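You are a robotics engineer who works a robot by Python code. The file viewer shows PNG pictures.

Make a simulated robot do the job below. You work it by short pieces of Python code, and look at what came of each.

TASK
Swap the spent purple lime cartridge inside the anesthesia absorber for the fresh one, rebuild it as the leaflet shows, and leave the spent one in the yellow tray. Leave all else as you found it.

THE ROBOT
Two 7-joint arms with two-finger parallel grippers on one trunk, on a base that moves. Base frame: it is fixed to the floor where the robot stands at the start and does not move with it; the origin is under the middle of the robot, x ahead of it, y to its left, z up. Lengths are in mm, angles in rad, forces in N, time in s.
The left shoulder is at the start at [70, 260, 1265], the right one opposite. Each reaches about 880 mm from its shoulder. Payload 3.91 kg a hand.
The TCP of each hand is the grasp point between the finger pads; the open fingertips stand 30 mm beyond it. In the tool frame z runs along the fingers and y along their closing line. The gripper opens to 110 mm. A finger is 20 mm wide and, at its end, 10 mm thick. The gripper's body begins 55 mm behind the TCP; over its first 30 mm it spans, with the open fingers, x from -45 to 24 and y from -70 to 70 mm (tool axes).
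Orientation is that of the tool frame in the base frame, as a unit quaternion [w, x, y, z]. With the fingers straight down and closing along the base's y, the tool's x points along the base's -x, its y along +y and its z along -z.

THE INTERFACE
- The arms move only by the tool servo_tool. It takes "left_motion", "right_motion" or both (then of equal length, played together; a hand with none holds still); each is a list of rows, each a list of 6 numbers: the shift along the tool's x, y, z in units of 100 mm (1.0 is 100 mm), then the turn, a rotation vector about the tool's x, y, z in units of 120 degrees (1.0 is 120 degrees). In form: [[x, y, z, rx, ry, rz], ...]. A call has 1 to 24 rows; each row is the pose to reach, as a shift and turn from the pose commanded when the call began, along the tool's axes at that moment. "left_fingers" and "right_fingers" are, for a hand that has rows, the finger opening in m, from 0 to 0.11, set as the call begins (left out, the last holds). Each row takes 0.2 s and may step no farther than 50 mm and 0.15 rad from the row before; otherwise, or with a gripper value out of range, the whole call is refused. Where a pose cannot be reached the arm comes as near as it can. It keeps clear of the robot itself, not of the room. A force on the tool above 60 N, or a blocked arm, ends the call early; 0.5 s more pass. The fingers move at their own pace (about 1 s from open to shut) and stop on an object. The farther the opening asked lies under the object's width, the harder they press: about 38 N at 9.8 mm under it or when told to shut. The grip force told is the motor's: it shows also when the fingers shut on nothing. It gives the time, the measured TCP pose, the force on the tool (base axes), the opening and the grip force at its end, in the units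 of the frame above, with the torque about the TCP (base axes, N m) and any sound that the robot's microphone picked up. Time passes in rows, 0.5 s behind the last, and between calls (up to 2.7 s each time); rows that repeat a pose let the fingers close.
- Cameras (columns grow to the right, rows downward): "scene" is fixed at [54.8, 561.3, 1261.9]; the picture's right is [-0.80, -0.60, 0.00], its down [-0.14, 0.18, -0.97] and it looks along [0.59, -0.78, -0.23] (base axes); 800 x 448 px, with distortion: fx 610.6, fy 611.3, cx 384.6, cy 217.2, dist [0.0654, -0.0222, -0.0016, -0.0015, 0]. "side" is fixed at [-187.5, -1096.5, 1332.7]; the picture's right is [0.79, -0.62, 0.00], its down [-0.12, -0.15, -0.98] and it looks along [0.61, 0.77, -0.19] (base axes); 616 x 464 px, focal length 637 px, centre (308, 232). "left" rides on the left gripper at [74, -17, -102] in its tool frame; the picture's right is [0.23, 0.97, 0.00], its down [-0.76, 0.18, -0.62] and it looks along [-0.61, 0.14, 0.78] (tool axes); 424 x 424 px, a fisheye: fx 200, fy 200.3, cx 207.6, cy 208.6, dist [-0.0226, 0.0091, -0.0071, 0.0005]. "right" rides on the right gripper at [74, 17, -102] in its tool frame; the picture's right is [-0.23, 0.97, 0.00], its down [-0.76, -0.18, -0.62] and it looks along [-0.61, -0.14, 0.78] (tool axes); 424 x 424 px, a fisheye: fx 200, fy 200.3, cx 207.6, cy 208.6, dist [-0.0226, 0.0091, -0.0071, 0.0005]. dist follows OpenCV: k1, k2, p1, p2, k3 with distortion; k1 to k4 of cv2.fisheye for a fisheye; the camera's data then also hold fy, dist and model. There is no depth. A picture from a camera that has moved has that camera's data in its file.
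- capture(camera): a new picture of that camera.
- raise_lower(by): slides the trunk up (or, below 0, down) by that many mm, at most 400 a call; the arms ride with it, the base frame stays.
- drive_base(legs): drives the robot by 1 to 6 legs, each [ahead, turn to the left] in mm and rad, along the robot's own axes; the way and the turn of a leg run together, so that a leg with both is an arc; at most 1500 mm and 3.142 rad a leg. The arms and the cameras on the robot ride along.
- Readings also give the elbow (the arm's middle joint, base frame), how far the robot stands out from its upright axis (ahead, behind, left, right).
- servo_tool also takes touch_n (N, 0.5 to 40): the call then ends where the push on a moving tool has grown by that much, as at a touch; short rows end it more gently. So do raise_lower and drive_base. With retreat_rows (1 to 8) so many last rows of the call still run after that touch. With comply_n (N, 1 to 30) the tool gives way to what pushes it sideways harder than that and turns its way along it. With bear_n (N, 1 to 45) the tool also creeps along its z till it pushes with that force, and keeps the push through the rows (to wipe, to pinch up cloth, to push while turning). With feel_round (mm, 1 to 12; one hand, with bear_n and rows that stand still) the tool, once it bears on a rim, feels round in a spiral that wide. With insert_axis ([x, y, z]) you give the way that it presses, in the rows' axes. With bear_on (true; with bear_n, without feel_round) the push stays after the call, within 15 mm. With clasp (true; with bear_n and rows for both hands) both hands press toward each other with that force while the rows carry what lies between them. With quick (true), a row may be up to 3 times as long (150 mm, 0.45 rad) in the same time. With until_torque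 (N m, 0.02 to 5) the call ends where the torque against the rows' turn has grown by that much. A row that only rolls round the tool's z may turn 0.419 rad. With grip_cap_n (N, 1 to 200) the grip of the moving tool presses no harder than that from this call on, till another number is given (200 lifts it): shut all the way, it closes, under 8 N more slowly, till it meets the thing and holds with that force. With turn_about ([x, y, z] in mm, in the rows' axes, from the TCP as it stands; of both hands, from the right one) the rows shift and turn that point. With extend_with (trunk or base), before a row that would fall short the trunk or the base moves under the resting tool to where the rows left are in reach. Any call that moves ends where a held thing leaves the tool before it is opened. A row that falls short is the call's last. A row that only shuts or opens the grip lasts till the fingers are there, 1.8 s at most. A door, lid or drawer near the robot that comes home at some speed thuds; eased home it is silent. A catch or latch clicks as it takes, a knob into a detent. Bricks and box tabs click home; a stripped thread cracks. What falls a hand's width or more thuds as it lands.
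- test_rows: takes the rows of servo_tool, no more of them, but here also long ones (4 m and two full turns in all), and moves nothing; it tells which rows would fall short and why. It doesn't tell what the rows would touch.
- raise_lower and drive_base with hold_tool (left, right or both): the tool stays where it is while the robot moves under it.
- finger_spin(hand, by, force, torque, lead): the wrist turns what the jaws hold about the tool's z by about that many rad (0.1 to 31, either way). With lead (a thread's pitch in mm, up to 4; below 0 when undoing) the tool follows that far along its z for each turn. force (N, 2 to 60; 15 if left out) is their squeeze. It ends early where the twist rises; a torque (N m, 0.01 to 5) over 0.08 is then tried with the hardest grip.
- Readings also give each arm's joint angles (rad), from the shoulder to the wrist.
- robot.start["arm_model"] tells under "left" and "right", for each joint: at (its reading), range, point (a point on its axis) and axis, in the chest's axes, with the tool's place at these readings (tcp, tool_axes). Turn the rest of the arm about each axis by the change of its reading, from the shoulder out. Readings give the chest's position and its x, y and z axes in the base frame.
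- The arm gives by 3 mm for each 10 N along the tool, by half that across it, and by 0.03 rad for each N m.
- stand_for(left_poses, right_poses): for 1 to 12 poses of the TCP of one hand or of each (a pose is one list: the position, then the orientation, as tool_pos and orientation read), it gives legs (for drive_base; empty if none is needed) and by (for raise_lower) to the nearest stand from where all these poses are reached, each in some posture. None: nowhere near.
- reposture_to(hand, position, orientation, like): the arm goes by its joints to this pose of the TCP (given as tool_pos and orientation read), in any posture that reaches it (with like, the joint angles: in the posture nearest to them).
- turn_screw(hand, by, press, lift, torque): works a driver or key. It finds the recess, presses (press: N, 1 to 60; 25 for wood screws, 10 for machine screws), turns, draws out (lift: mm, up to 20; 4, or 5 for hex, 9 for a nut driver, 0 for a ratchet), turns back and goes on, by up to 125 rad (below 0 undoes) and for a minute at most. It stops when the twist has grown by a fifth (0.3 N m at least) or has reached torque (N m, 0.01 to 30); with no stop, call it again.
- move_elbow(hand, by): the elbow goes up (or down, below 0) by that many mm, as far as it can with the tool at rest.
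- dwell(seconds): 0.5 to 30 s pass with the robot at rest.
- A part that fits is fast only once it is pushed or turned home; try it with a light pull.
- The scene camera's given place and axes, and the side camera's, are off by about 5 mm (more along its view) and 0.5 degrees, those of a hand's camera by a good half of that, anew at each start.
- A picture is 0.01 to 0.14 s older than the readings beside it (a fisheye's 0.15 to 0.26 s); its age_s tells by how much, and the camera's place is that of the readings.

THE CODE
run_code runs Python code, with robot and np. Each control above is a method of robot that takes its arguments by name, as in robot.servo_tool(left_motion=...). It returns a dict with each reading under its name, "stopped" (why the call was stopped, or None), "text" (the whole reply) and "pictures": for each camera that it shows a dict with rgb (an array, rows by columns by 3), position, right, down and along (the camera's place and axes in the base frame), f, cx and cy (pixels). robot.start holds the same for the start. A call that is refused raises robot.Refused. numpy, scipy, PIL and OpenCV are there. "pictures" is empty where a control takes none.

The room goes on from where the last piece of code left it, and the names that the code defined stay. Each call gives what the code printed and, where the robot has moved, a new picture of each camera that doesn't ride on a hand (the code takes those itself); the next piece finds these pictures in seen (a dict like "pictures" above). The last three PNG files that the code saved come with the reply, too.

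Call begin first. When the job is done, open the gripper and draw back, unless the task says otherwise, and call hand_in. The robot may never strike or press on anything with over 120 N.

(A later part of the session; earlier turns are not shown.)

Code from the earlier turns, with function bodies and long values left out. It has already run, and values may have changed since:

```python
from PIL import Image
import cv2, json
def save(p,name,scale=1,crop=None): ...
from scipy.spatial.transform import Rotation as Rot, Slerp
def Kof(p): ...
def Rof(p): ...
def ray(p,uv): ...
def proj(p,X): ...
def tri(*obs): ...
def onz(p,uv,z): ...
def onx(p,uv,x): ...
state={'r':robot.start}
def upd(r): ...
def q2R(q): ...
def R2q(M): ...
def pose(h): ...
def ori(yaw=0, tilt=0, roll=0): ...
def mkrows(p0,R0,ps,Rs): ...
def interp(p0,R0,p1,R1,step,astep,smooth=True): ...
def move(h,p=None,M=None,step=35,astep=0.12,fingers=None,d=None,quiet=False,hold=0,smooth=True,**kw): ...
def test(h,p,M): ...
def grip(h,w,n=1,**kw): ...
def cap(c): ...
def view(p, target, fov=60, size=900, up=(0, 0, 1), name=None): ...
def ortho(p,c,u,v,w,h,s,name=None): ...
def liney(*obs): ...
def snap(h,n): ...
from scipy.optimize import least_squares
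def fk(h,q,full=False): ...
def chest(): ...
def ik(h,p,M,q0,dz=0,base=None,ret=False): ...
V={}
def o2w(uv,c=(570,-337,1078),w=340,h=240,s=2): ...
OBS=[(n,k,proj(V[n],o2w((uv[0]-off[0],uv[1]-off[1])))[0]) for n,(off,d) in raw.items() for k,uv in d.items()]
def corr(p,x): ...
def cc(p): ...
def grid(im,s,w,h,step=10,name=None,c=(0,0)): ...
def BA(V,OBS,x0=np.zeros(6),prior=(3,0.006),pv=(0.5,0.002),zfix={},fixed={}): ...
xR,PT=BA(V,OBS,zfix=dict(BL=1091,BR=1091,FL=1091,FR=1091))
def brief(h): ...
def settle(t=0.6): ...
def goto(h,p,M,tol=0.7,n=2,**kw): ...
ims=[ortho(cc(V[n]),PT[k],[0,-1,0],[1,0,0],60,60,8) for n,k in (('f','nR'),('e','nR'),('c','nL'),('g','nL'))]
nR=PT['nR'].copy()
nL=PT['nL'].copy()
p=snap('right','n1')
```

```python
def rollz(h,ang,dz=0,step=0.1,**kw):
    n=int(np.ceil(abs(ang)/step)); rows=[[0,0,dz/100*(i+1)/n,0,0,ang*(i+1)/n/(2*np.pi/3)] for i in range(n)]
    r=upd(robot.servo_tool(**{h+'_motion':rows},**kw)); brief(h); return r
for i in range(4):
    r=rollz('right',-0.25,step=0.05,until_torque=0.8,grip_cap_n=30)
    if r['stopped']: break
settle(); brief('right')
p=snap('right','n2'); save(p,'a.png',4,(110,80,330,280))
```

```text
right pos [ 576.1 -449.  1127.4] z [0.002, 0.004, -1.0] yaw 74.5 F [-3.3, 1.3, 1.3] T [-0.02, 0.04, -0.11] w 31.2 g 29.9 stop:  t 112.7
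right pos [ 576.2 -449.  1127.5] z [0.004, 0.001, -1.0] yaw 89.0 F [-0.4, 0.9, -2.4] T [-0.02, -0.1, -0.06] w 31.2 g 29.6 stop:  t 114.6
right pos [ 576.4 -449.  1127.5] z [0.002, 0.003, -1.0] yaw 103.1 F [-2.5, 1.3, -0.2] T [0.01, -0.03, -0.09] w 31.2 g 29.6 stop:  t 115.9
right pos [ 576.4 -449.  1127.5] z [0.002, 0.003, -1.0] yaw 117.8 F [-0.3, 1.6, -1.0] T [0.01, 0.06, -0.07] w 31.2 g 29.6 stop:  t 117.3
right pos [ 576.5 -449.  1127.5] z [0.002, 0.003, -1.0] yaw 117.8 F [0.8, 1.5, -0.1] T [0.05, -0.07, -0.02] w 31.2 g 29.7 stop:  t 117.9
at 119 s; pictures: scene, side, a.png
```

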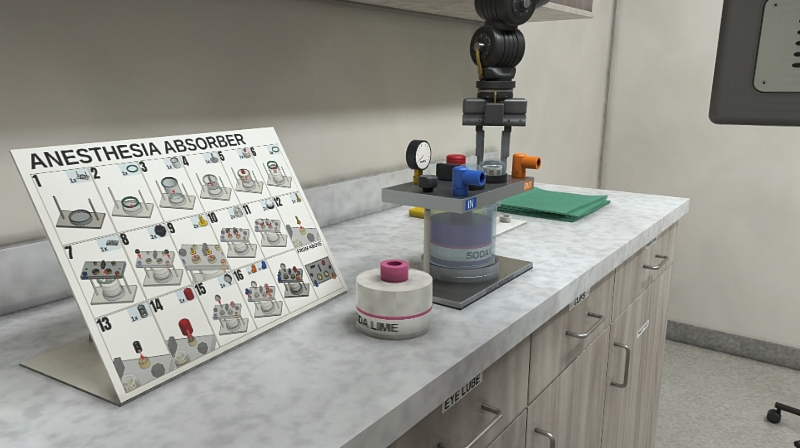

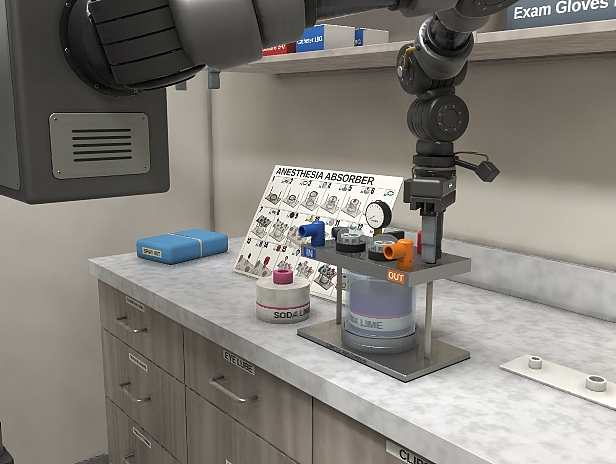

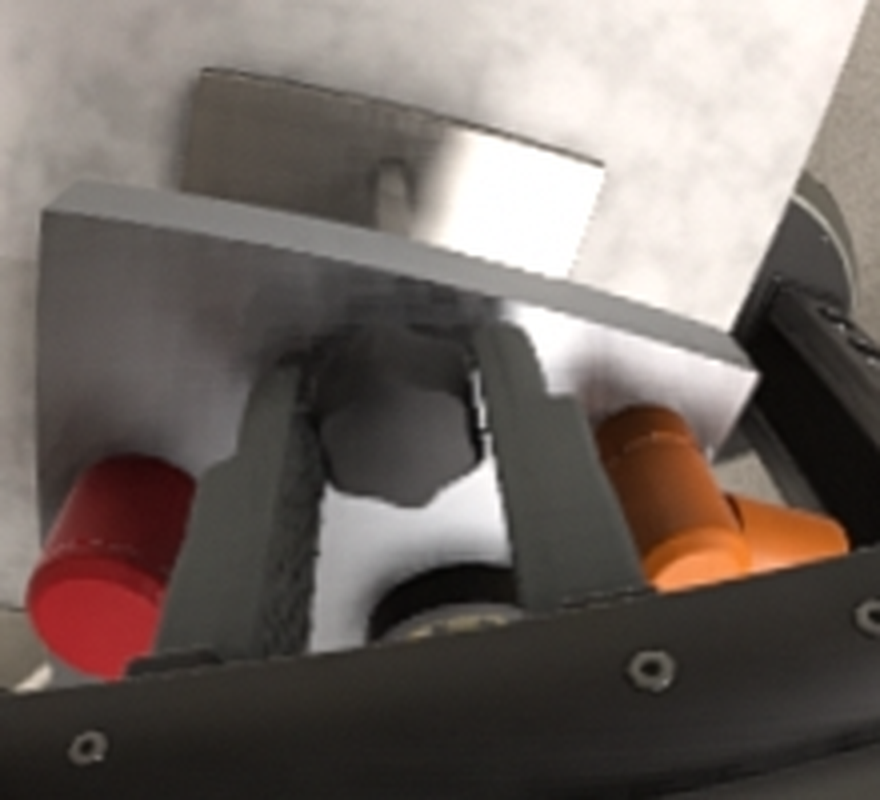

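```python
for i in range(4):
    r=rollz('right',-0.78,step=0.1,until_torque=0.8)
    settle(); brief('right')
    if r['stopped']: break
p=snap('right','n2'); save(p,'a.png',4,(110,80,330,280))
```

```text
right pos [ 576.5 -447.9 1127.2] z [0.005, 0.003, -1.0] yaw 162.5 F [-1.5, 0.3, 0.2] T [0.04, 0.02, -0.04] w 31.2 g 29.7 stop:  t 120.9
right pos [ 576.5 -447.9 1127.2] z [0.003, 0.004, -1.0] yaw 162.5 F [-1.9, 0.0, -1.0] T [-0.05, -0.01, 0.04] w 31.2 g 29.7 stop:  t 121.5
right pos [ 576.5 -447.6 1127.3] z [-0.001, 0.004, -1.0] yaw -152.8 F [0.2, 1.9, -0.5] T [-0.01, 0.0, -0.05] w 31.2 g 29.5 stop:  t 123.5
right pos [ 576.5 -447.6 1127.3] z [-0.001, 0.004, -1.0] yaw -152.8 F [0.0, 2.1, -0.3] T [0.04, 0.02, 0.05] w 31.2 g 29.5 stop:  t 124.1
right pos [ 576.2 -447.4 1127.5] z [0.0, 0.0, -1.0] yaw -108.4 F [-0.1, 1.5, 0.5] T [0.01, 0.04, 0.0] w 31.2 g 29.3 stop:  t 126.2
right pos [ 576.2 -447.4 1127.5] z [0.0, 0.0, -1.0] yaw -108.4 F [0.5, 2.2, -1.0] T [0.0, -0.05, 0.01] w 31.2 g 29.5 stop:  t 126.8
right pos [ 576.5 -446.7 1128.8] z [-0.001, 0.003, -1.0] yaw -63.6 F [-1.7, 0.8, 0.5] T [0.0, -0.06, 0.0] w 31.2 g 29.6 stop:  t 128.8
right pos [ 576.5 -446.7 1128.8] z [-0.001, 0.003, -1.0] yaw -63.6 F [-2.3, 1.6, 0.0] T [0.02, -0.04, -0.01] w 31.2 g 29.5 stop:  t 129.4
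at 130 s; pictures: scene, side, a.png
```

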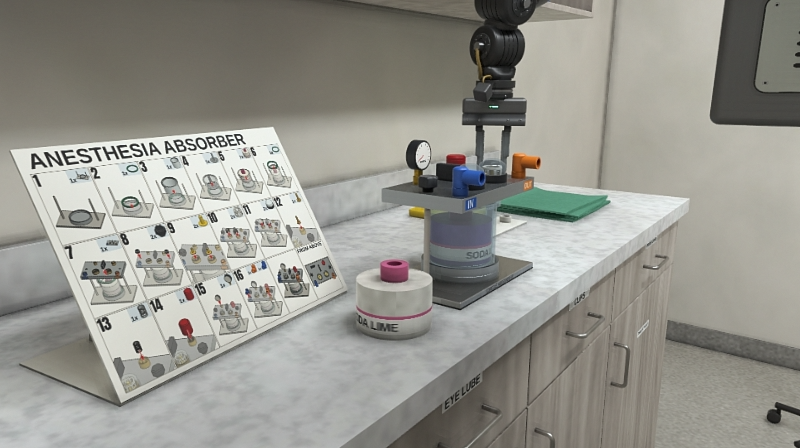

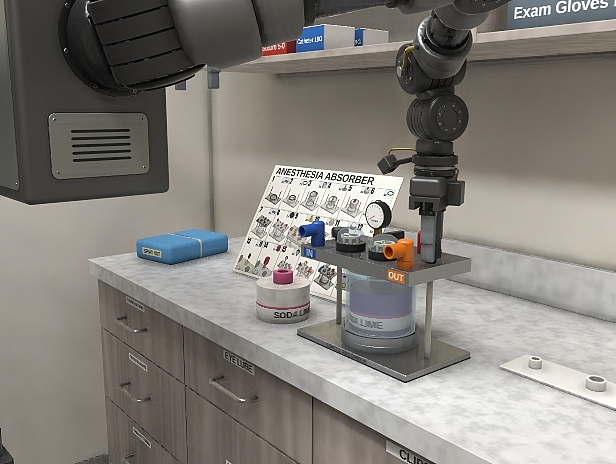

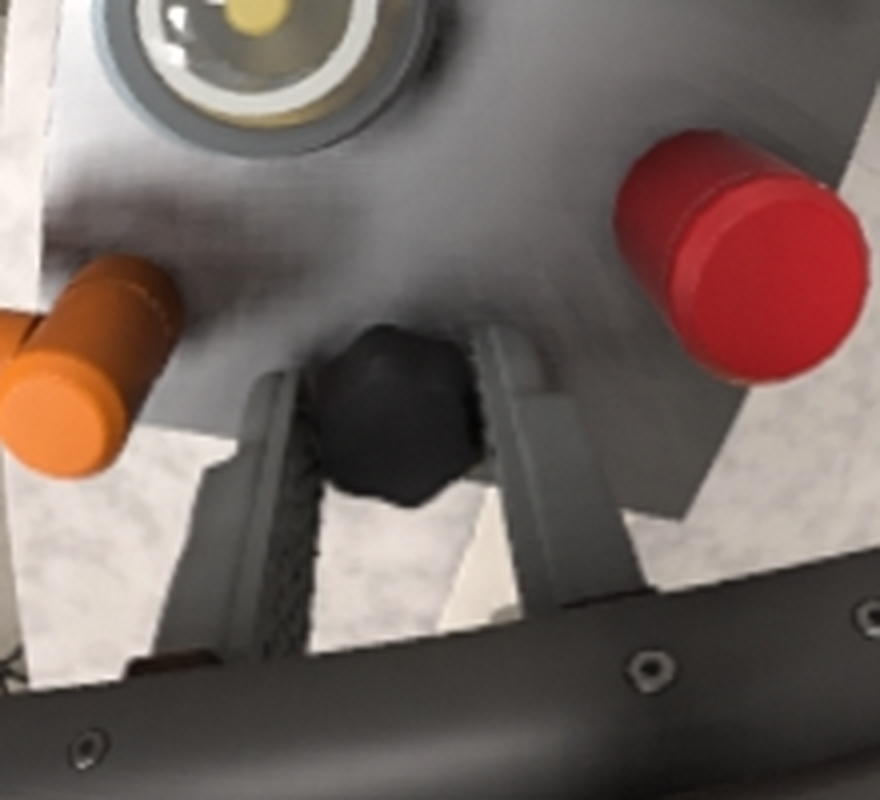

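```python
def shift(h,d,step=1.0,**kw):
    p0,R0=pose(h); d=np.array(d,float); n=int(min(24,max(1,np.ceil(np.linalg.norm(d)/step))))
    rows=[[float(x) for x in np.r_[R0.T@d/100*(i+1)/n,0,0,0]] for i in range(n)]
    r=upd(robot.servo_tool(**{h+'_motion':rows},**kw)); brief(h); return r
shift('right',[0,0,4],step=0.5,touch_n=5); settle(1); brief('right')
```

```text
right pos [ 576.5 -446.8 1128.8] z [0.0, 0.004, -1.0] yaw -63.6 F [-1.7, 0.2, -0.3] T [0.09, 0.03, 0.05] w 31.2 g 29.3 stop: stopped in row 6 (right hand): the force on the tool changed by as much as was asked; the comma t 132.2
right pos [ 576.5 -446.8 1128.8] z [0.0, 0.004, -1.0] yaw -63.6 F [-1.9, 1.9, -0.4] T [0.08, -0.02, -0.01] w 31.2 g 29.2 stop:  t 133.2
at 133 s; pictures: scene, side
```

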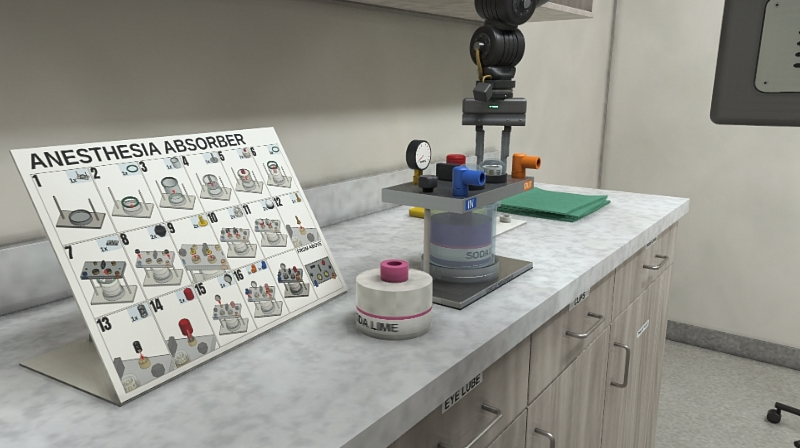

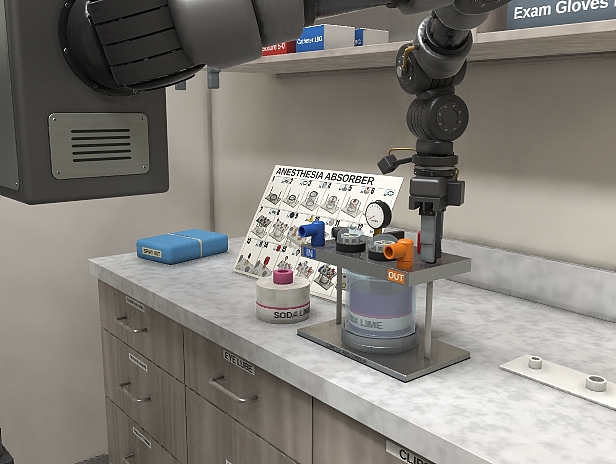

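```python
tot={'R':236}
def undo_stroke(h,key,lift=1.3):
    grip(h,0.042,n=4)
    rollz(h,np.radians(240),step=0.3)
    grip(h,0.0,n=6,grip_cap_n=25)
    r=rollz(h,-np.radians(240),dz=-lift,step=0.2,until_torque=0.6); tot[key]+=240
    if r['stopped']: raise RuntimeError('twist')
    settle(); brief(h)
    r=shift(h,[0,0,4],step=0.5,touch_n=5)
    return not r['stopped']
for i in range(2):
    free=undo_stroke('right','R'); print('---',tot,free)
    if free: break
p=snap('right','n2'); save(p,'a.png',4,(110,80,330,280))
```

```text
right pos [ 576.9 -447.3 1128.4] z [0.008, -0.003, -1.0] yaw -63.6 F [-0.1, 0.1, -0.1] T [-0.02, -0.01, 0.0] w 42.2 g 0.0 stop:  t 134.8
right pos [ 576.5 -447.3 1127.7] z [0.004, 0.0, -1.0] yaw 56.3 F [-0.8, 0.0, -0.4] T [0.03, -0.01, 0.0] w 42.2 g 0.0 stop:  t 138.0
right pos [ 575.3 -446.4 1128.2] z [0.005, 0.003, -1.0] yaw 56.3 F [3.0, -0.8, 1.7] T [0.02, 0.02, 0.02] w 31.5 g 22.0 stop:  t 140.0
right pos [ 576.5 -447.3 1128.9] z [-0.003, -0.001, -1.0] yaw -63.8 F [1.4, 1.7, -1.5] T [0.03, 0.02, -0.04] w 31.5 g 22.1 stop:  t 144.7
right pos [ 576.5 -447.3 1128.9] z [0.0, 0.0, -1.0] yaw -63.8 F [1.1, 2.1, -1.8] T [0.03, -0.06, 0.01] w 31.5 g 22.7 stop:  t 145.3
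right pos [ 576.5 -447.4 1128.9] z [-0.003, 0.002, -1.0] yaw -63.8 F [1.2, 2.6, -0.2] T [0.01, 0.02, 0.04] w 31.5 g 22.3 stop: stopped in row 6 (right hand): the force on the tool changed by as much as was asked; the comma t 146.9
--- {'R': 476} False
right pos [ 576.8 -447.3 1129.8] z [-0.003, 0.002, -1.0] yaw -63.3 F [-0.7, 0.4, 0.2] T [-0.03, 0.01, 0.01] w 42.2 g 0.1 stop:  t 148.2
right pos [ 577.1 -446.9 1129.5] z [0.002, -0.004, -1.0] yaw 56.4 F [-0.3, -0.2, 0.4] T [-0.03, -0.02, 0.02] w 42.2 g 0.0 stop:  t 151.4
right pos [ 575.7 -446.8 1129.4] z [-0.001, -0.003, -1.0] yaw 56.4 F [-1.1, 1.3, -0.3] T [-0.03, 0.01, 0.0] w 31.4 g 22.1 stop:  t 153.3
right pos [ 577.1 -448.7 1129.9] z [0.0, 0.0, -1.0] yaw -63.3 F [-2.6, 2.8, -2.6] T [0.09, -0.14, -0.03] w 31.4 g 21.5 stop:  t 157.9
right pos [ 577.1 -448.7 1129.9] z [0.002, 0.003, -1.0] yaw -63.3 F [-1.5, 1.5, -2.4] T [0.04, -0.09, 0.03] w 31.4 g 22.1 stop:  t 158.5
right pos [ 577.1 -448.7 1129.9] z [0.001, 0.002, -1.0] yaw -63.6 F [-1.4, -0.1, 0.4] T [0.09, -0.02, 0.01] w 31.4 g 22.4 stop: stopped in row 6 (right hand): the force on the tool changed by as much as was asked; the comma t 160.3
--- {'R': 716} False
at 161 s; pictures: scene, side, a.png
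```

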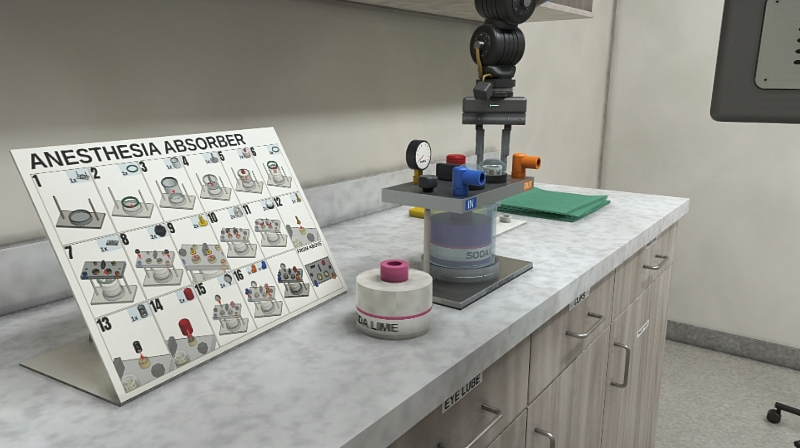

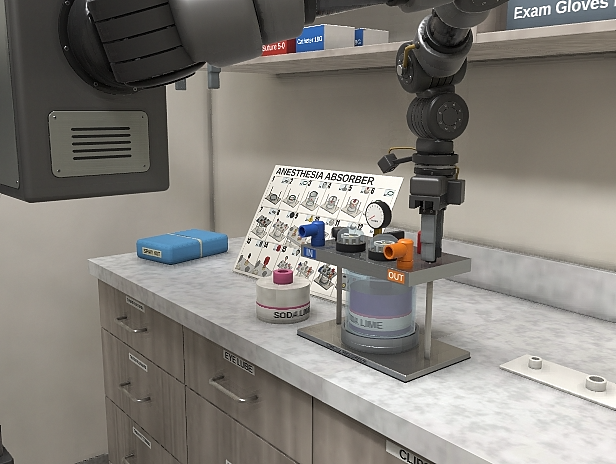

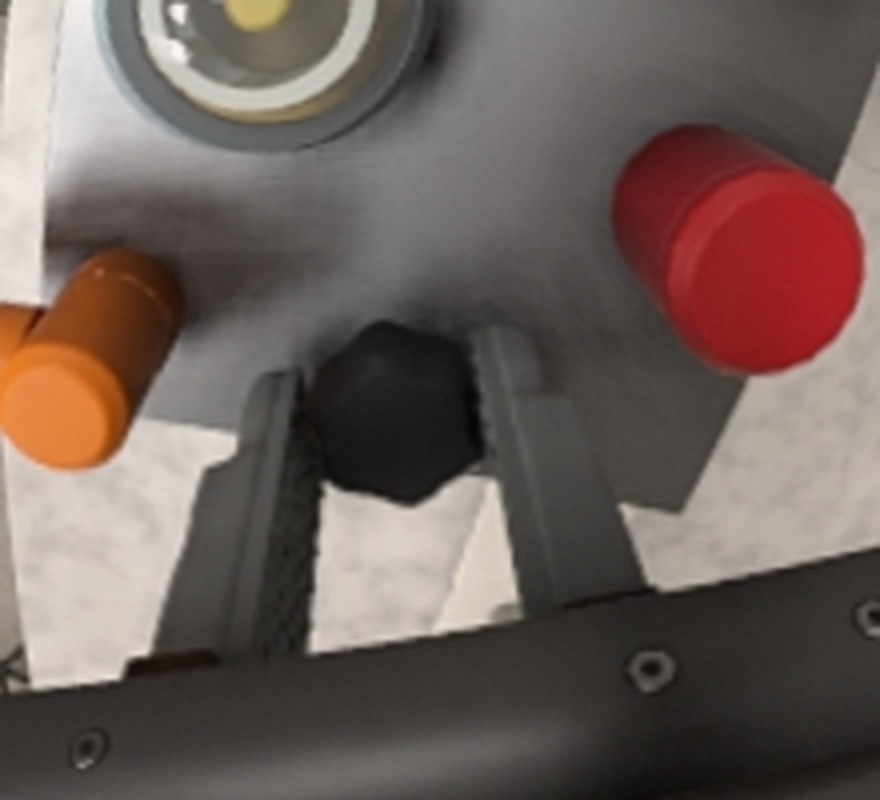

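```python
for i in range(4):
    free=undo_stroke('right','R',0.8); print('---',tot,free)
    if free: break
p=snap('right','n2'); save(p,'a.png',4,(110,80,330,280))
```

```text
right pos [ 577.2 -448.8 1129.7] z [0.001, 0.002, -1.0] yaw -63.6 F [-0.4, 0.6, 0.0] T [-0.01, 0.02, 0.0] w 42.1 g 0.0 stop:  t 162.7
right pos [ 577.1 -448.5 1130.1] z [0.004, 0.0, -1.0] yaw 56.3 F [-0.2, -0.2, 0.0] T [-0.02, -0.01, -0.02] w 42.1 g 0.1 stop:  t 166.0
right pos [ 577.  -448.4 1129.9] z [0.004, -0.003, -1.0] yaw 56.3 F [-1.3, 0.0, -0.3] T [0.01, -0.01, 0.0] w 31.0 g 21.6 stop:  t 168.3
right pos [ 577.  -447.  1131.8] z [0.0, 0.0, -1.0] yaw -63.5 F [-1.3, 0.7, -0.3] T [-0.01, 0.02, -0.05] w 31.0 g 22.5 stop:  t 173.0
right pos [ 577.  -447.  1131.8] z [0.0, 0.0, -1.0] yaw -63.5 F [-1.7, 0.3, 0.2] T [0.02, 0.01, 0.02] w 31.0 g 21.4 stop:  t 173.6
right pos [ 577.  -447.  1131.8] z [-0.002, 0.001, -1.0] yaw -63.5 F [-1.5, 0.0, -0.4] T [0.02, -0.01, 0.02] w 31.0 g 21.5 stop: stopped in row 5 (right hand): the force on the tool changed by as much as was asked; the comma t 175.0
--- {'R': 956} False
right pos [ 576.2 -447.7 1130.5] z [-0.003, 0.002, -1.0] yaw -63.8 F [0.2, 0.2, 0.8] T [0.0, 0.02, -0.03] w 42.2 g 0.1 stop:  t 176.7
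right pos [ 575.2 -446.1 1129.9] z [0.003, -0.001, -1.0] yaw 56.5 F [1.1, 0.1, -0.1] T [-0.01, 0.0, 0.0] w 42.2 g 0.0 stop:  t 180.0
right pos [ 577.2 -446.4 1130.3] z [0.004, 0.002, -1.0] yaw 56.3 F [1.4, 1.6, 0.7] T [0.02, 0.0, 0.04] w 31.0 g 21.5 stop:  t 182.2
right pos [ 576.4 -447.8 1131.1] z [0.0, 0.0, -1.0] yaw -63.3 F [1.1, 0.4, 0.7] T [-0.01, -0.02, -0.03] w 31.0 g 21.9 stop:  t 186.9
right pos [ 576.4 -447.8 1131.1] z [0.0, 0.0, -1.0] yaw -63.3 F [2.9, 1.5, 0.3] T [-0.02, 0.02, 0.06] w 31.0 g 22.3 stop:  t 187.5
right pos [ 576.4 -447.7 1131.1] z [-0.001, 0.003, -1.0] yaw -63.5 F [0.6, -2.6, -2.2] T [-0.01, -0.03, 0.03] w 31.0 g 21.8 stop: stopped in row 6 (right hand): the force on the tool changed by as much as was asked; the comma t 189.2
--- {'R': 1196} False
right pos [ 575.8 -446.7 1132.4] z [-0.002, 0.001, -1.0] yaw -63.4 F [0.5, -0.1, -0.4] T [0.01, 0.01, 0.01] w 42.2 g 0.0 stop:  t 190.4
right pos [ 576.3 -447.3 1130.5] z [0.003, -0.001, -1.0] yaw 56.1 F [-0.2, -0.6, -0.1] T [-0.04, -0.01, 0.01] w 42.2 g 0.1 stop:  t 193.7
right pos [ 576.8 -447.5 1130.5] z [0.004, 0.002, -1.0] yaw 56.6 F [-1.5, 0.4, 0.4] T [0.0, 0.01, 0.01] w 31.5 g 21.8 stop:  t 195.7
right pos [ 575.3 -446.1 1132.1] z [-0.002, 0.001, -1.0] yaw -63.4 F [-3.3, -2.3, 0.5] T [-0.02, -0.05, 0.01] w 31.5 g 21.6 stop:  t 200.4
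right pos [ 575.3 -446.2 1132.1] z [-0.002, 0.001, -1.0] yaw -63.4 F [-2.2, -1.3, -0.6] T [0.01, -0.02, -0.01] w 31.5 g 22.1 stop:  t 201.0
right pos [ 575.3 -446.2 1132.1] z [-0.002, 0.001, -1.0] yaw -63.4 F [-0.2, -0.4, 0.6] T [0.02, -0.02, 0.03] w 31.5 g 21.8 stop: stopped in row 4 (right hand): the force on the tool changed by as much as was asked; the comma t 202.3
--- {'R': 1436} False
right pos [ 575.5 -446.2 1131.9] z [-0.002, 0.004, -1.0] yaw -63.4 F [-0.3, 0.6, -0.5] T [0.0, 0.03, 0.03] w 42.0 g 0.0 stop:  t 203.6
right pos [ 575.8 -445.8 1131.9] z [0.003, -0.001, -1.0] yaw 56.4 F [0.1, 0.5, 0.3] T [0.03, -0.01, 0.02] w 42.0 g 0.0 stop:  t 206.8
right pos [ 575.1 -446.5 1131.9] z [0.003, -0.001, -1.0] yaw 56.4 F [-0.7, -0.4, -0.1] T [-0.03, 0.02, 0.01] w 31.3 g 21.9 stop:  t 208.8
right pos [ 575.9 -445.9 1133.5] z [0.003, 0.005, -1.0] yaw -63.6 F [-0.4, -0.8, 0.0] T [0.04, -0.02, -0.01] w 31.3 g 21.8 stop:  t 213.5
right pos [ 576.  -445.9 1133.3] z [0.001, 0.002, -1.0] yaw -63.6 F [-0.1, -0.4, 1.2] T [0.0, 0.05, -0.01] w 31.3 g 22.2 stop:  t 214.1
right pos [ 577.  -448.2 1135.7] z [0.001, 0.002, -1.0] yaw -63.6 F [-0.3, 0.5, 0.2] T [-0.01, -0.02, -0.02] w 31.3 g 22.1 stop:  t 215.9
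--- {'R': 1676} True
at 217 s; pictures: scene, side, a.png
```

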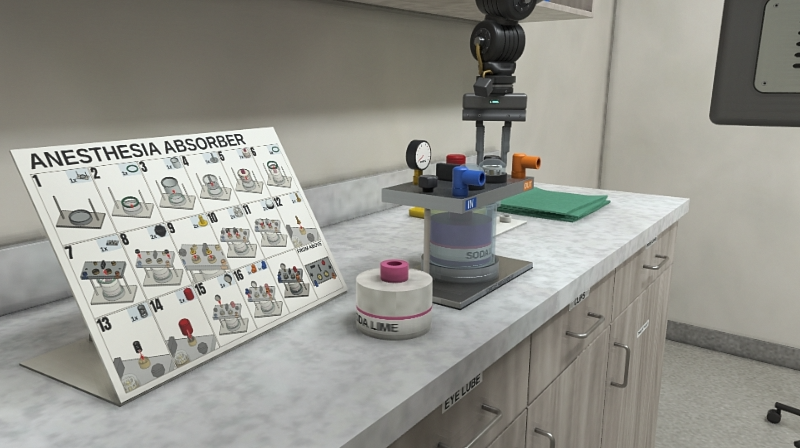

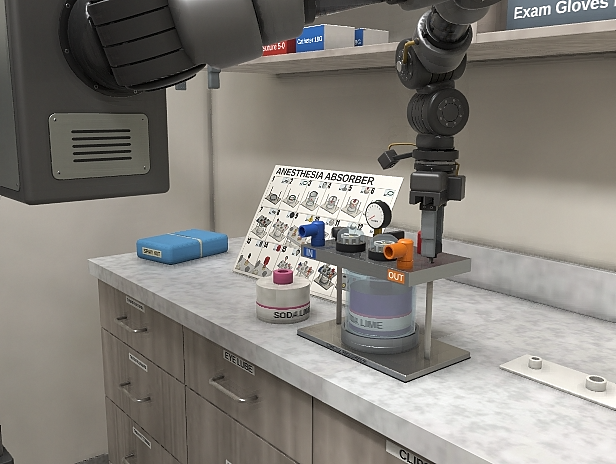

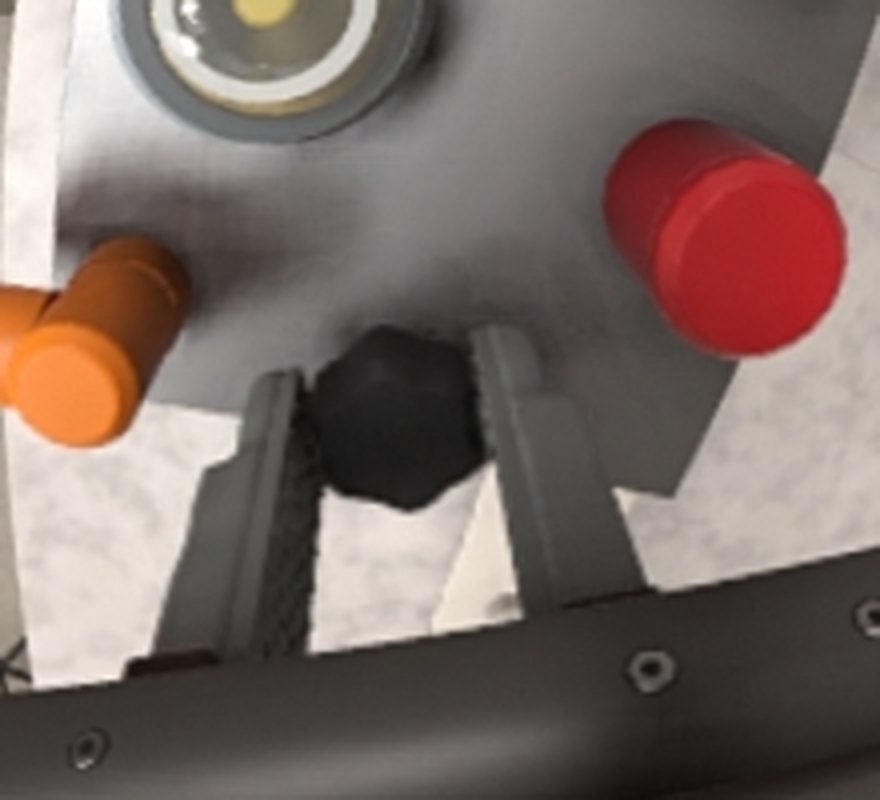

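```python
r=shift('right',[0,0,15],step=1.5,touch_n=5)
assert not r['stopped']
move('right',[576,-450,1175],pose('right')[1])
move('right',[540,-600,1150],ori(180))
p=snap('right','n3'); save(p,'a.png',2)
goto('right',[500,-825,1000],ori(120))
goto('right',[500,-825,968],ori(120))
r=shift('right',[0,0,-18],step=0.8,touch_n=2.5); settle(); brief('right')
p=snap('right','n4'); save(p,'b.png',4,(110,80,330,280))
save(cap('side'),'c.png',6,(370,210,480,300))
```

```text
right pos [ 575.2 -447.  1151.8] z [0.002, 0.003, -1.0] yaw -63.6 F [0.0, -0.1, -0.3] T [0.02, 0.02, -0.02] w 31.3 g 21.6 stop:  t 219.3
right pos [ 577.  -452.8 1176.1] z [0.002, 0.003, -1.0] yaw -63.6 F [0.3, 0.7, -0.8] T [-0.04, 0.0, -0.02] w 31.3 g 21.6 stop:  t 220.0
right pos [ 540.7 -598.8 1148.2] z [-0.002, -0.002, -1.0] yaw 179.9 F [0.1, -0.4, -0.1] T [0.02, 0.0, 0.02] w 31.3 g 21.7 stop:  t 224.3
right pos [ 498.5 -824.9 1000.3] z [0.008, 0.002, -1.0] yaw 120.2 F [0.9, -0.2, -1.1] T [0.01, 0.02, 0.02] w 31.3 g 21.7 stop:  t 230.9
right pos [ 498.  -826.1  967.5] z [0.004, 0.002, -1.0] yaw 120.2 F [-0.8, 0.0, 0.3] T [0.03, 0.01, 0.01] w 31.3 g 22.4 stop:  t 234.7
right pos [ 498.4 -823.4  955.4] z [0.004, 0.002, -1.0] yaw 120.2 F [-0.4, -0.5, -0.2] T [0.04, -0.04, 0.05] w 31.3 g 21.9 stop: stopped in row 20 (right hand): the force on the tool changed by as much as was asked; the comm t 239.1
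right pos [ 498.3 -823.5  955.4] z [0.005, 0.001, -1.0] yaw 120.2 F [-0.4, -0.9, 0.4] T [0.0, 0.03, 0.0] w 31.3 g 21.5 stop:  t 239.7
at 241 s; pictures: scene, side, a.png, b.png, c.png
```

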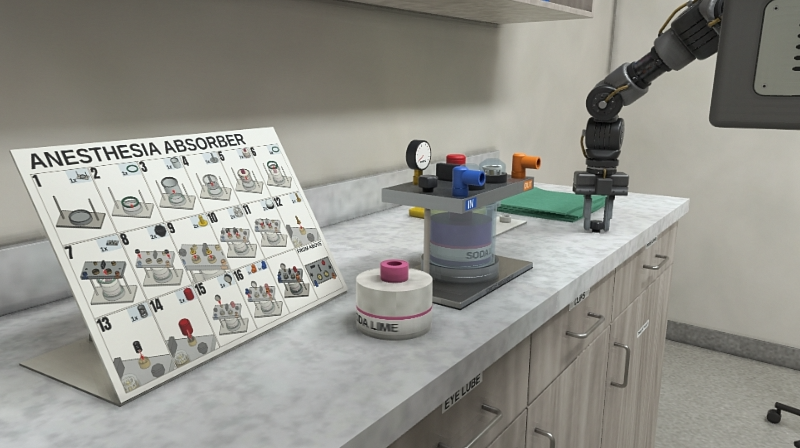

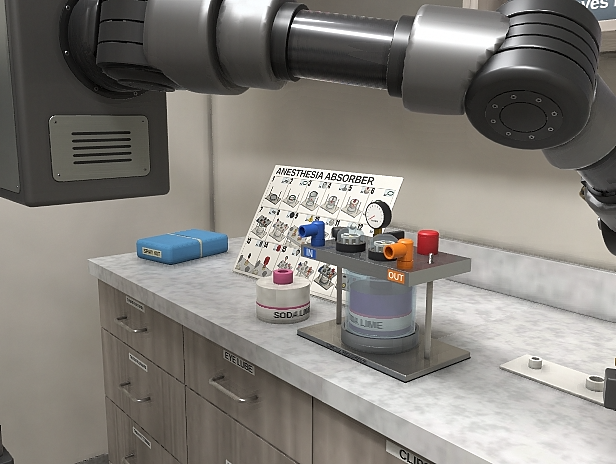

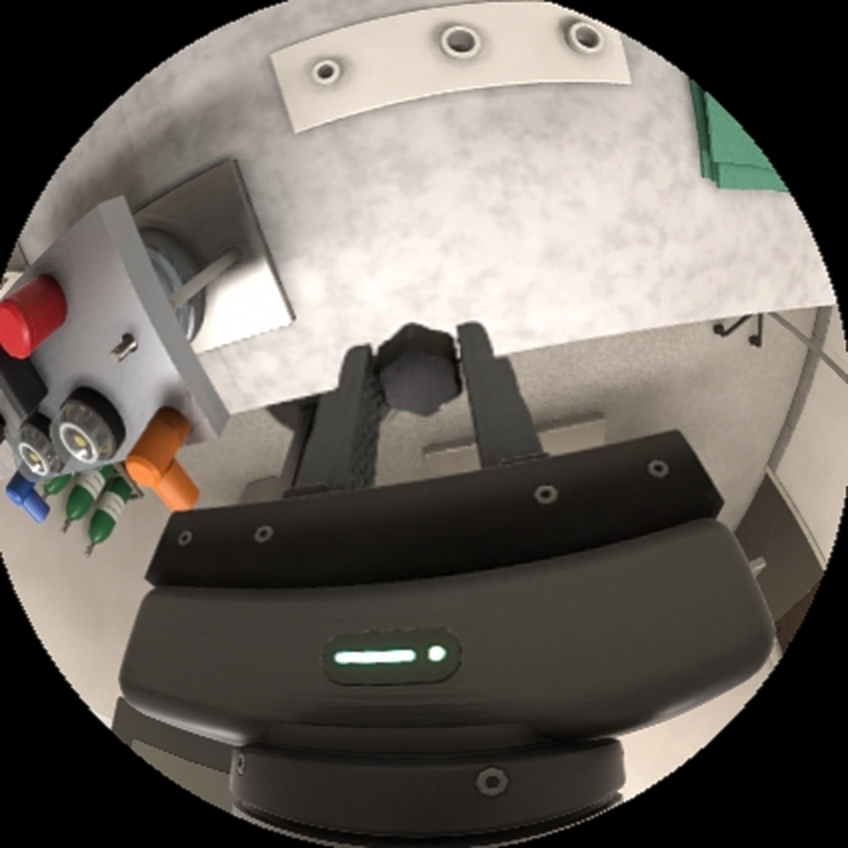

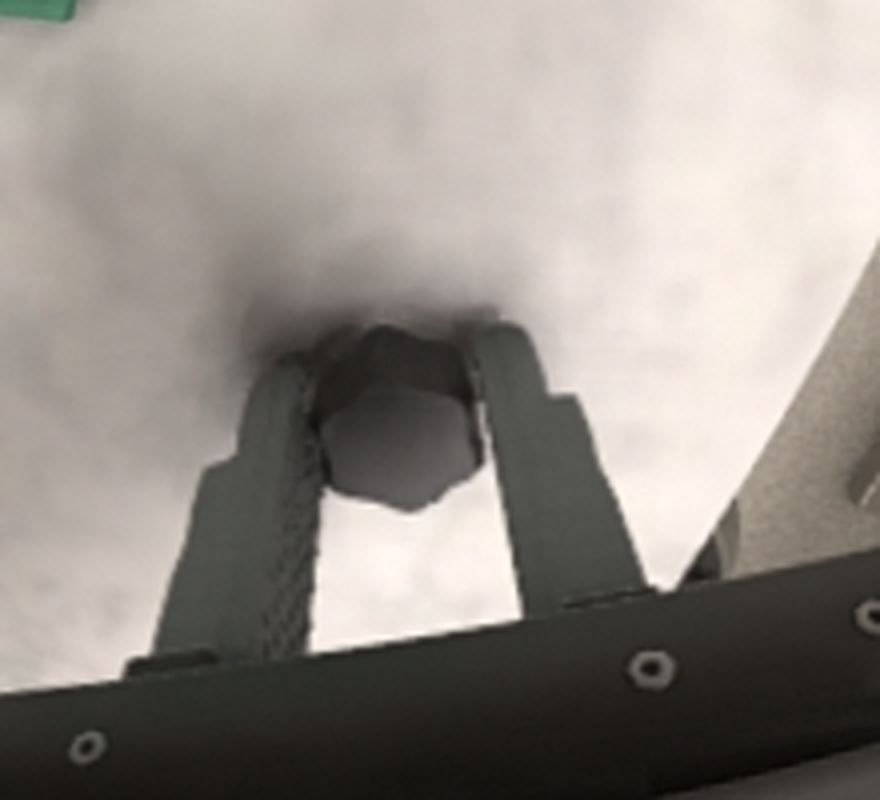

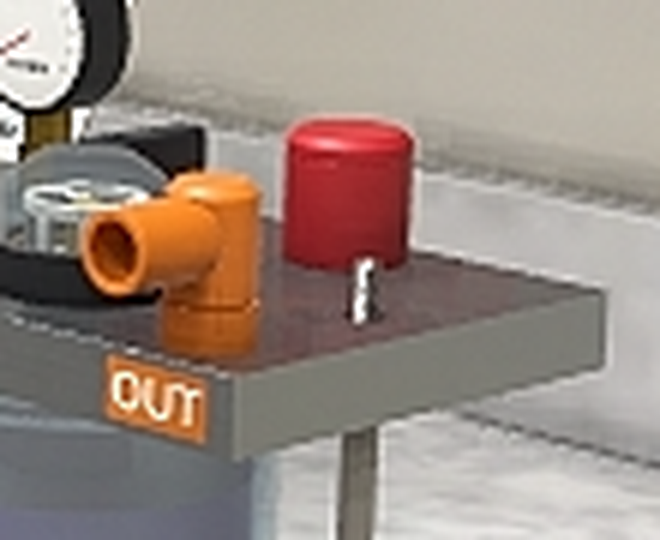

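```python
park={'R':pose('right')}
grip('right',0.044,n=5); settle()
shift('right',[0,0,45],step=6)
p=snap('right','n5'); save(p,'a.png',4,(110,40,330,240))
move('right',[500,-750,1200],ori(100))
move('right',[540,-400,1225],ori(60.7))
goto('right',[nL[0],nL[1]-0.4,1215],ori(60.7))
goto('right',[nL[0],nL[1]-0.4,1152],ori(60.7),step=15,touch_n=6)
p=snap('right','n6'); save(p,'b.png',4,(110,60,330,260))
q=cc(p); print(proj(q,nL)*4-[440,240], state['right_joint angles'])
```

```text
right pos [ 497.9 -823.   955.1] z [0.004, 0.002, -1.0] yaw 120.2 F [-0.6, 0.6, 0.1] T [0.01, -0.01, 0.03] w 43.9 g 0.0 stop:  t 242.1
right pos [ 498.3 -824.1  998.1] z [0.005, 0.001, -1.0] yaw 120.2 F [-0.2, -0.4, 0.1] T [0.03, -0.01, 0.0] w 43.9 g 0.0 stop:  t 244.8
right pos [ 500.2 -750.6 1202.7] z [0.002, -0.001, -1.0] yaw 99.7 F [0.8, -0.2, 0.2] T [0.01, -0.01, 0.0] w 43.9 g 0.1 stop:  t 248.1
right pos [ 540.7 -398.6 1224.8] z [-0.002, -0.004, -1.0] yaw 60.6 F [0.4, -0.2, -0.1] T [0.02, 0.03, 0.01] w 43.9 g 0.0 stop:  t 251.2
right pos [ 574.7 -231.6 1215.4] z [0.002, 0.001, -1.0] yaw 60.8 F [-0.3, -0.3, 0.8] T [-0.01, 0.01, -0.03] w 43.9 g 0.1 stop:  t 256.0
right pos [ 573.3 -233.9 1151.6] z [-0.003, 0.01, -1.0] yaw 60.7 F [0.4, -0.7, 0.0] T [0.0, 0.04, -0.02] w 43.9 g 0.0 stop:  t 262.1
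[[397.96 453.12]] [1.841, 0.089, -2.005, 1.541, -1.161, 0.284, 2.012]
at 263 s; pictures: scene, side, a.png, b.png
```

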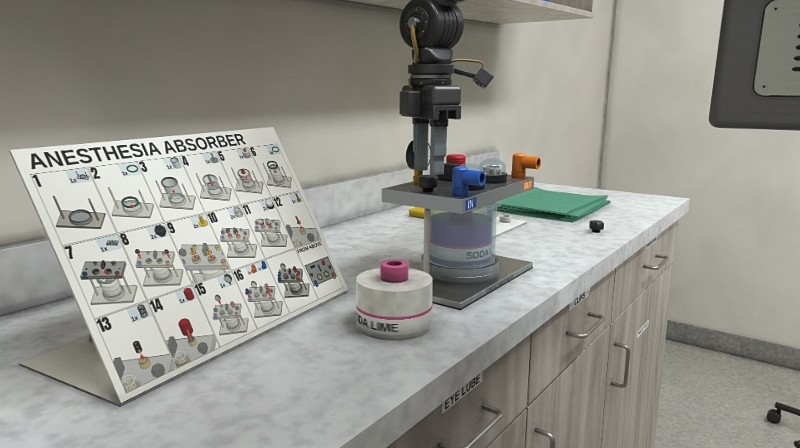

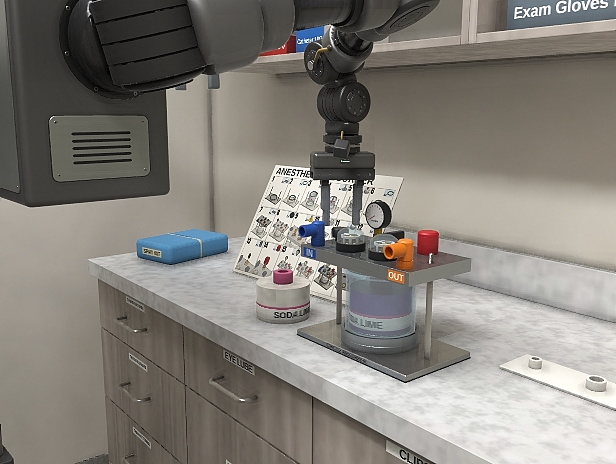

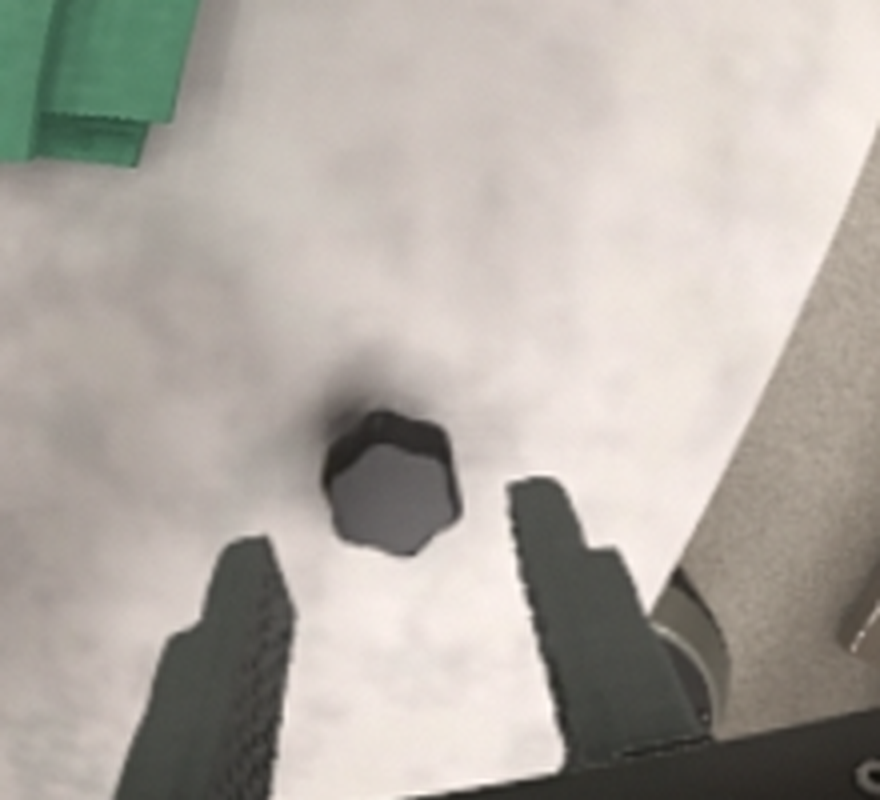

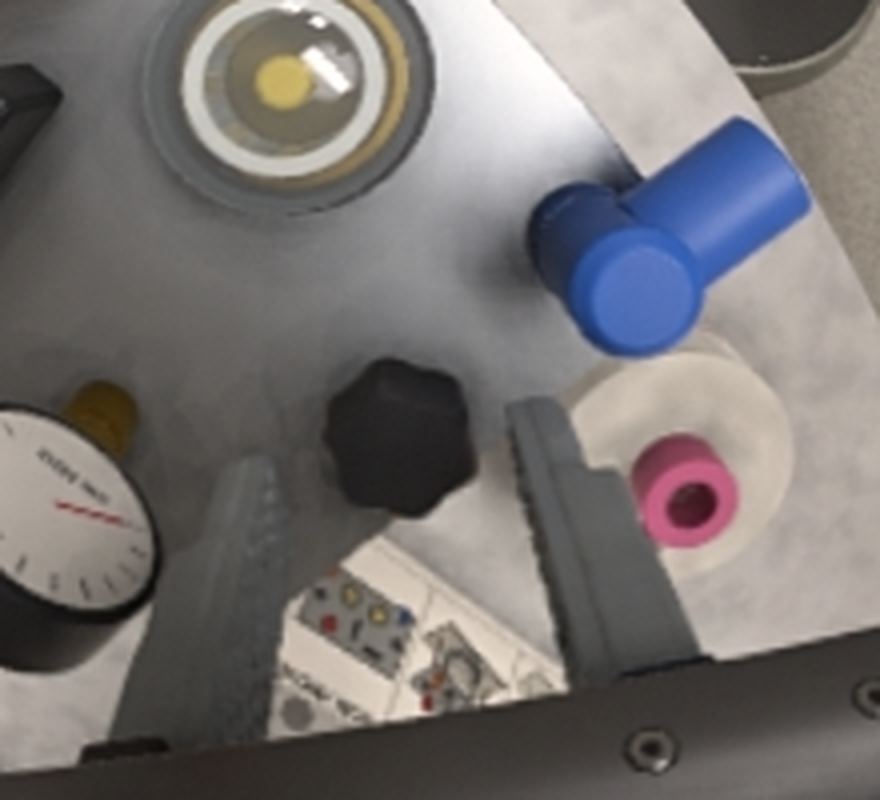

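```python
r=move('right',[nL[0],nL[1]-0.3,1127],ori(60.7),step=4,touch_n=5); settle(); brief('right')
assert not r['stopped']
grip('right',0.0,n=6,grip_cap_n=28); settle(); brief('right')
for i in range(4):
    r=rollz('right',-np.radians(60),dz=-0.2,step=0.1,until_torque=0.5)
    if r['stopped']: break
tot['L']=240
p=snap('right','n2'); save(p,'a.png',4,(110,80,330,280))
```

```text
right pos [ 575.6 -233.  1127.4] z [0.002, 0.004, -1.0] yaw 60.8 F [-0.1, -0.7, -0.5] T [0.01, 0.01, -0.01] w 43.9 g 0.0 stop:  t 265.4
right pos [ 575.5 -233.  1127.5] z [0.002, 0.004, -1.0] yaw 60.8 F [0.4, 0.6, -0.4] T [0.0, -0.02, 0.0] w 43.9 g 0.0 stop:  t 266.0
right pos [ 575.3 -230.7 1128.5] z [0.0, -0.004, -1.0] yaw 60.9 F [-3.7, 2.7, 0.0] T [0.02, -0.04, -0.03] w 31.0 g 22.5 stop:  t 268.0
right pos [ 575.3 -230.7 1128.5] z [0.0, -0.004, -1.0] yaw 60.9 F [-2.9, 0.7, -0.1] T [-0.05, -0.04, -0.02] w 31.0 g 22.7 stop:  t 268.6
right pos [ 572.4 -230.9 1128.2] z [0.001, -0.003, -1.0] yaw 120.7 F [-3.5, 1.6, 1.0] T [-0.01, 0.05, -0.04] w 31.0 g 22.9 stop:  t 271.3
right pos [ 573.9 -230.9 1128.1] z [-0.002, -0.002, -1.0] yaw -178.9 F [-4.6, -1.5, 2.4] T [0.13, 0.07, -0.05] w 31.0 g 22.4 stop:  t 273.9
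right pos [ 572.6 -232.2 1128.3] z [0.003, -0.005, -1.0] yaw -119.1 F [-2.4, -0.1, 2.9] T [-0.02, 0.06, 0.0] w 31.0 g 22.8 stop:  t 276.5
right pos [ 573.6 -232.2 1128.5] z [0.005, -0.007, -1.0] yaw -59.1 F [-1.5, -2.6, 1.8] T [0.08, -0.04, -0.05] w 31.0 g 22.6 stop:  t 279.1
at 280 s; pictures: scene, side, a.png
```

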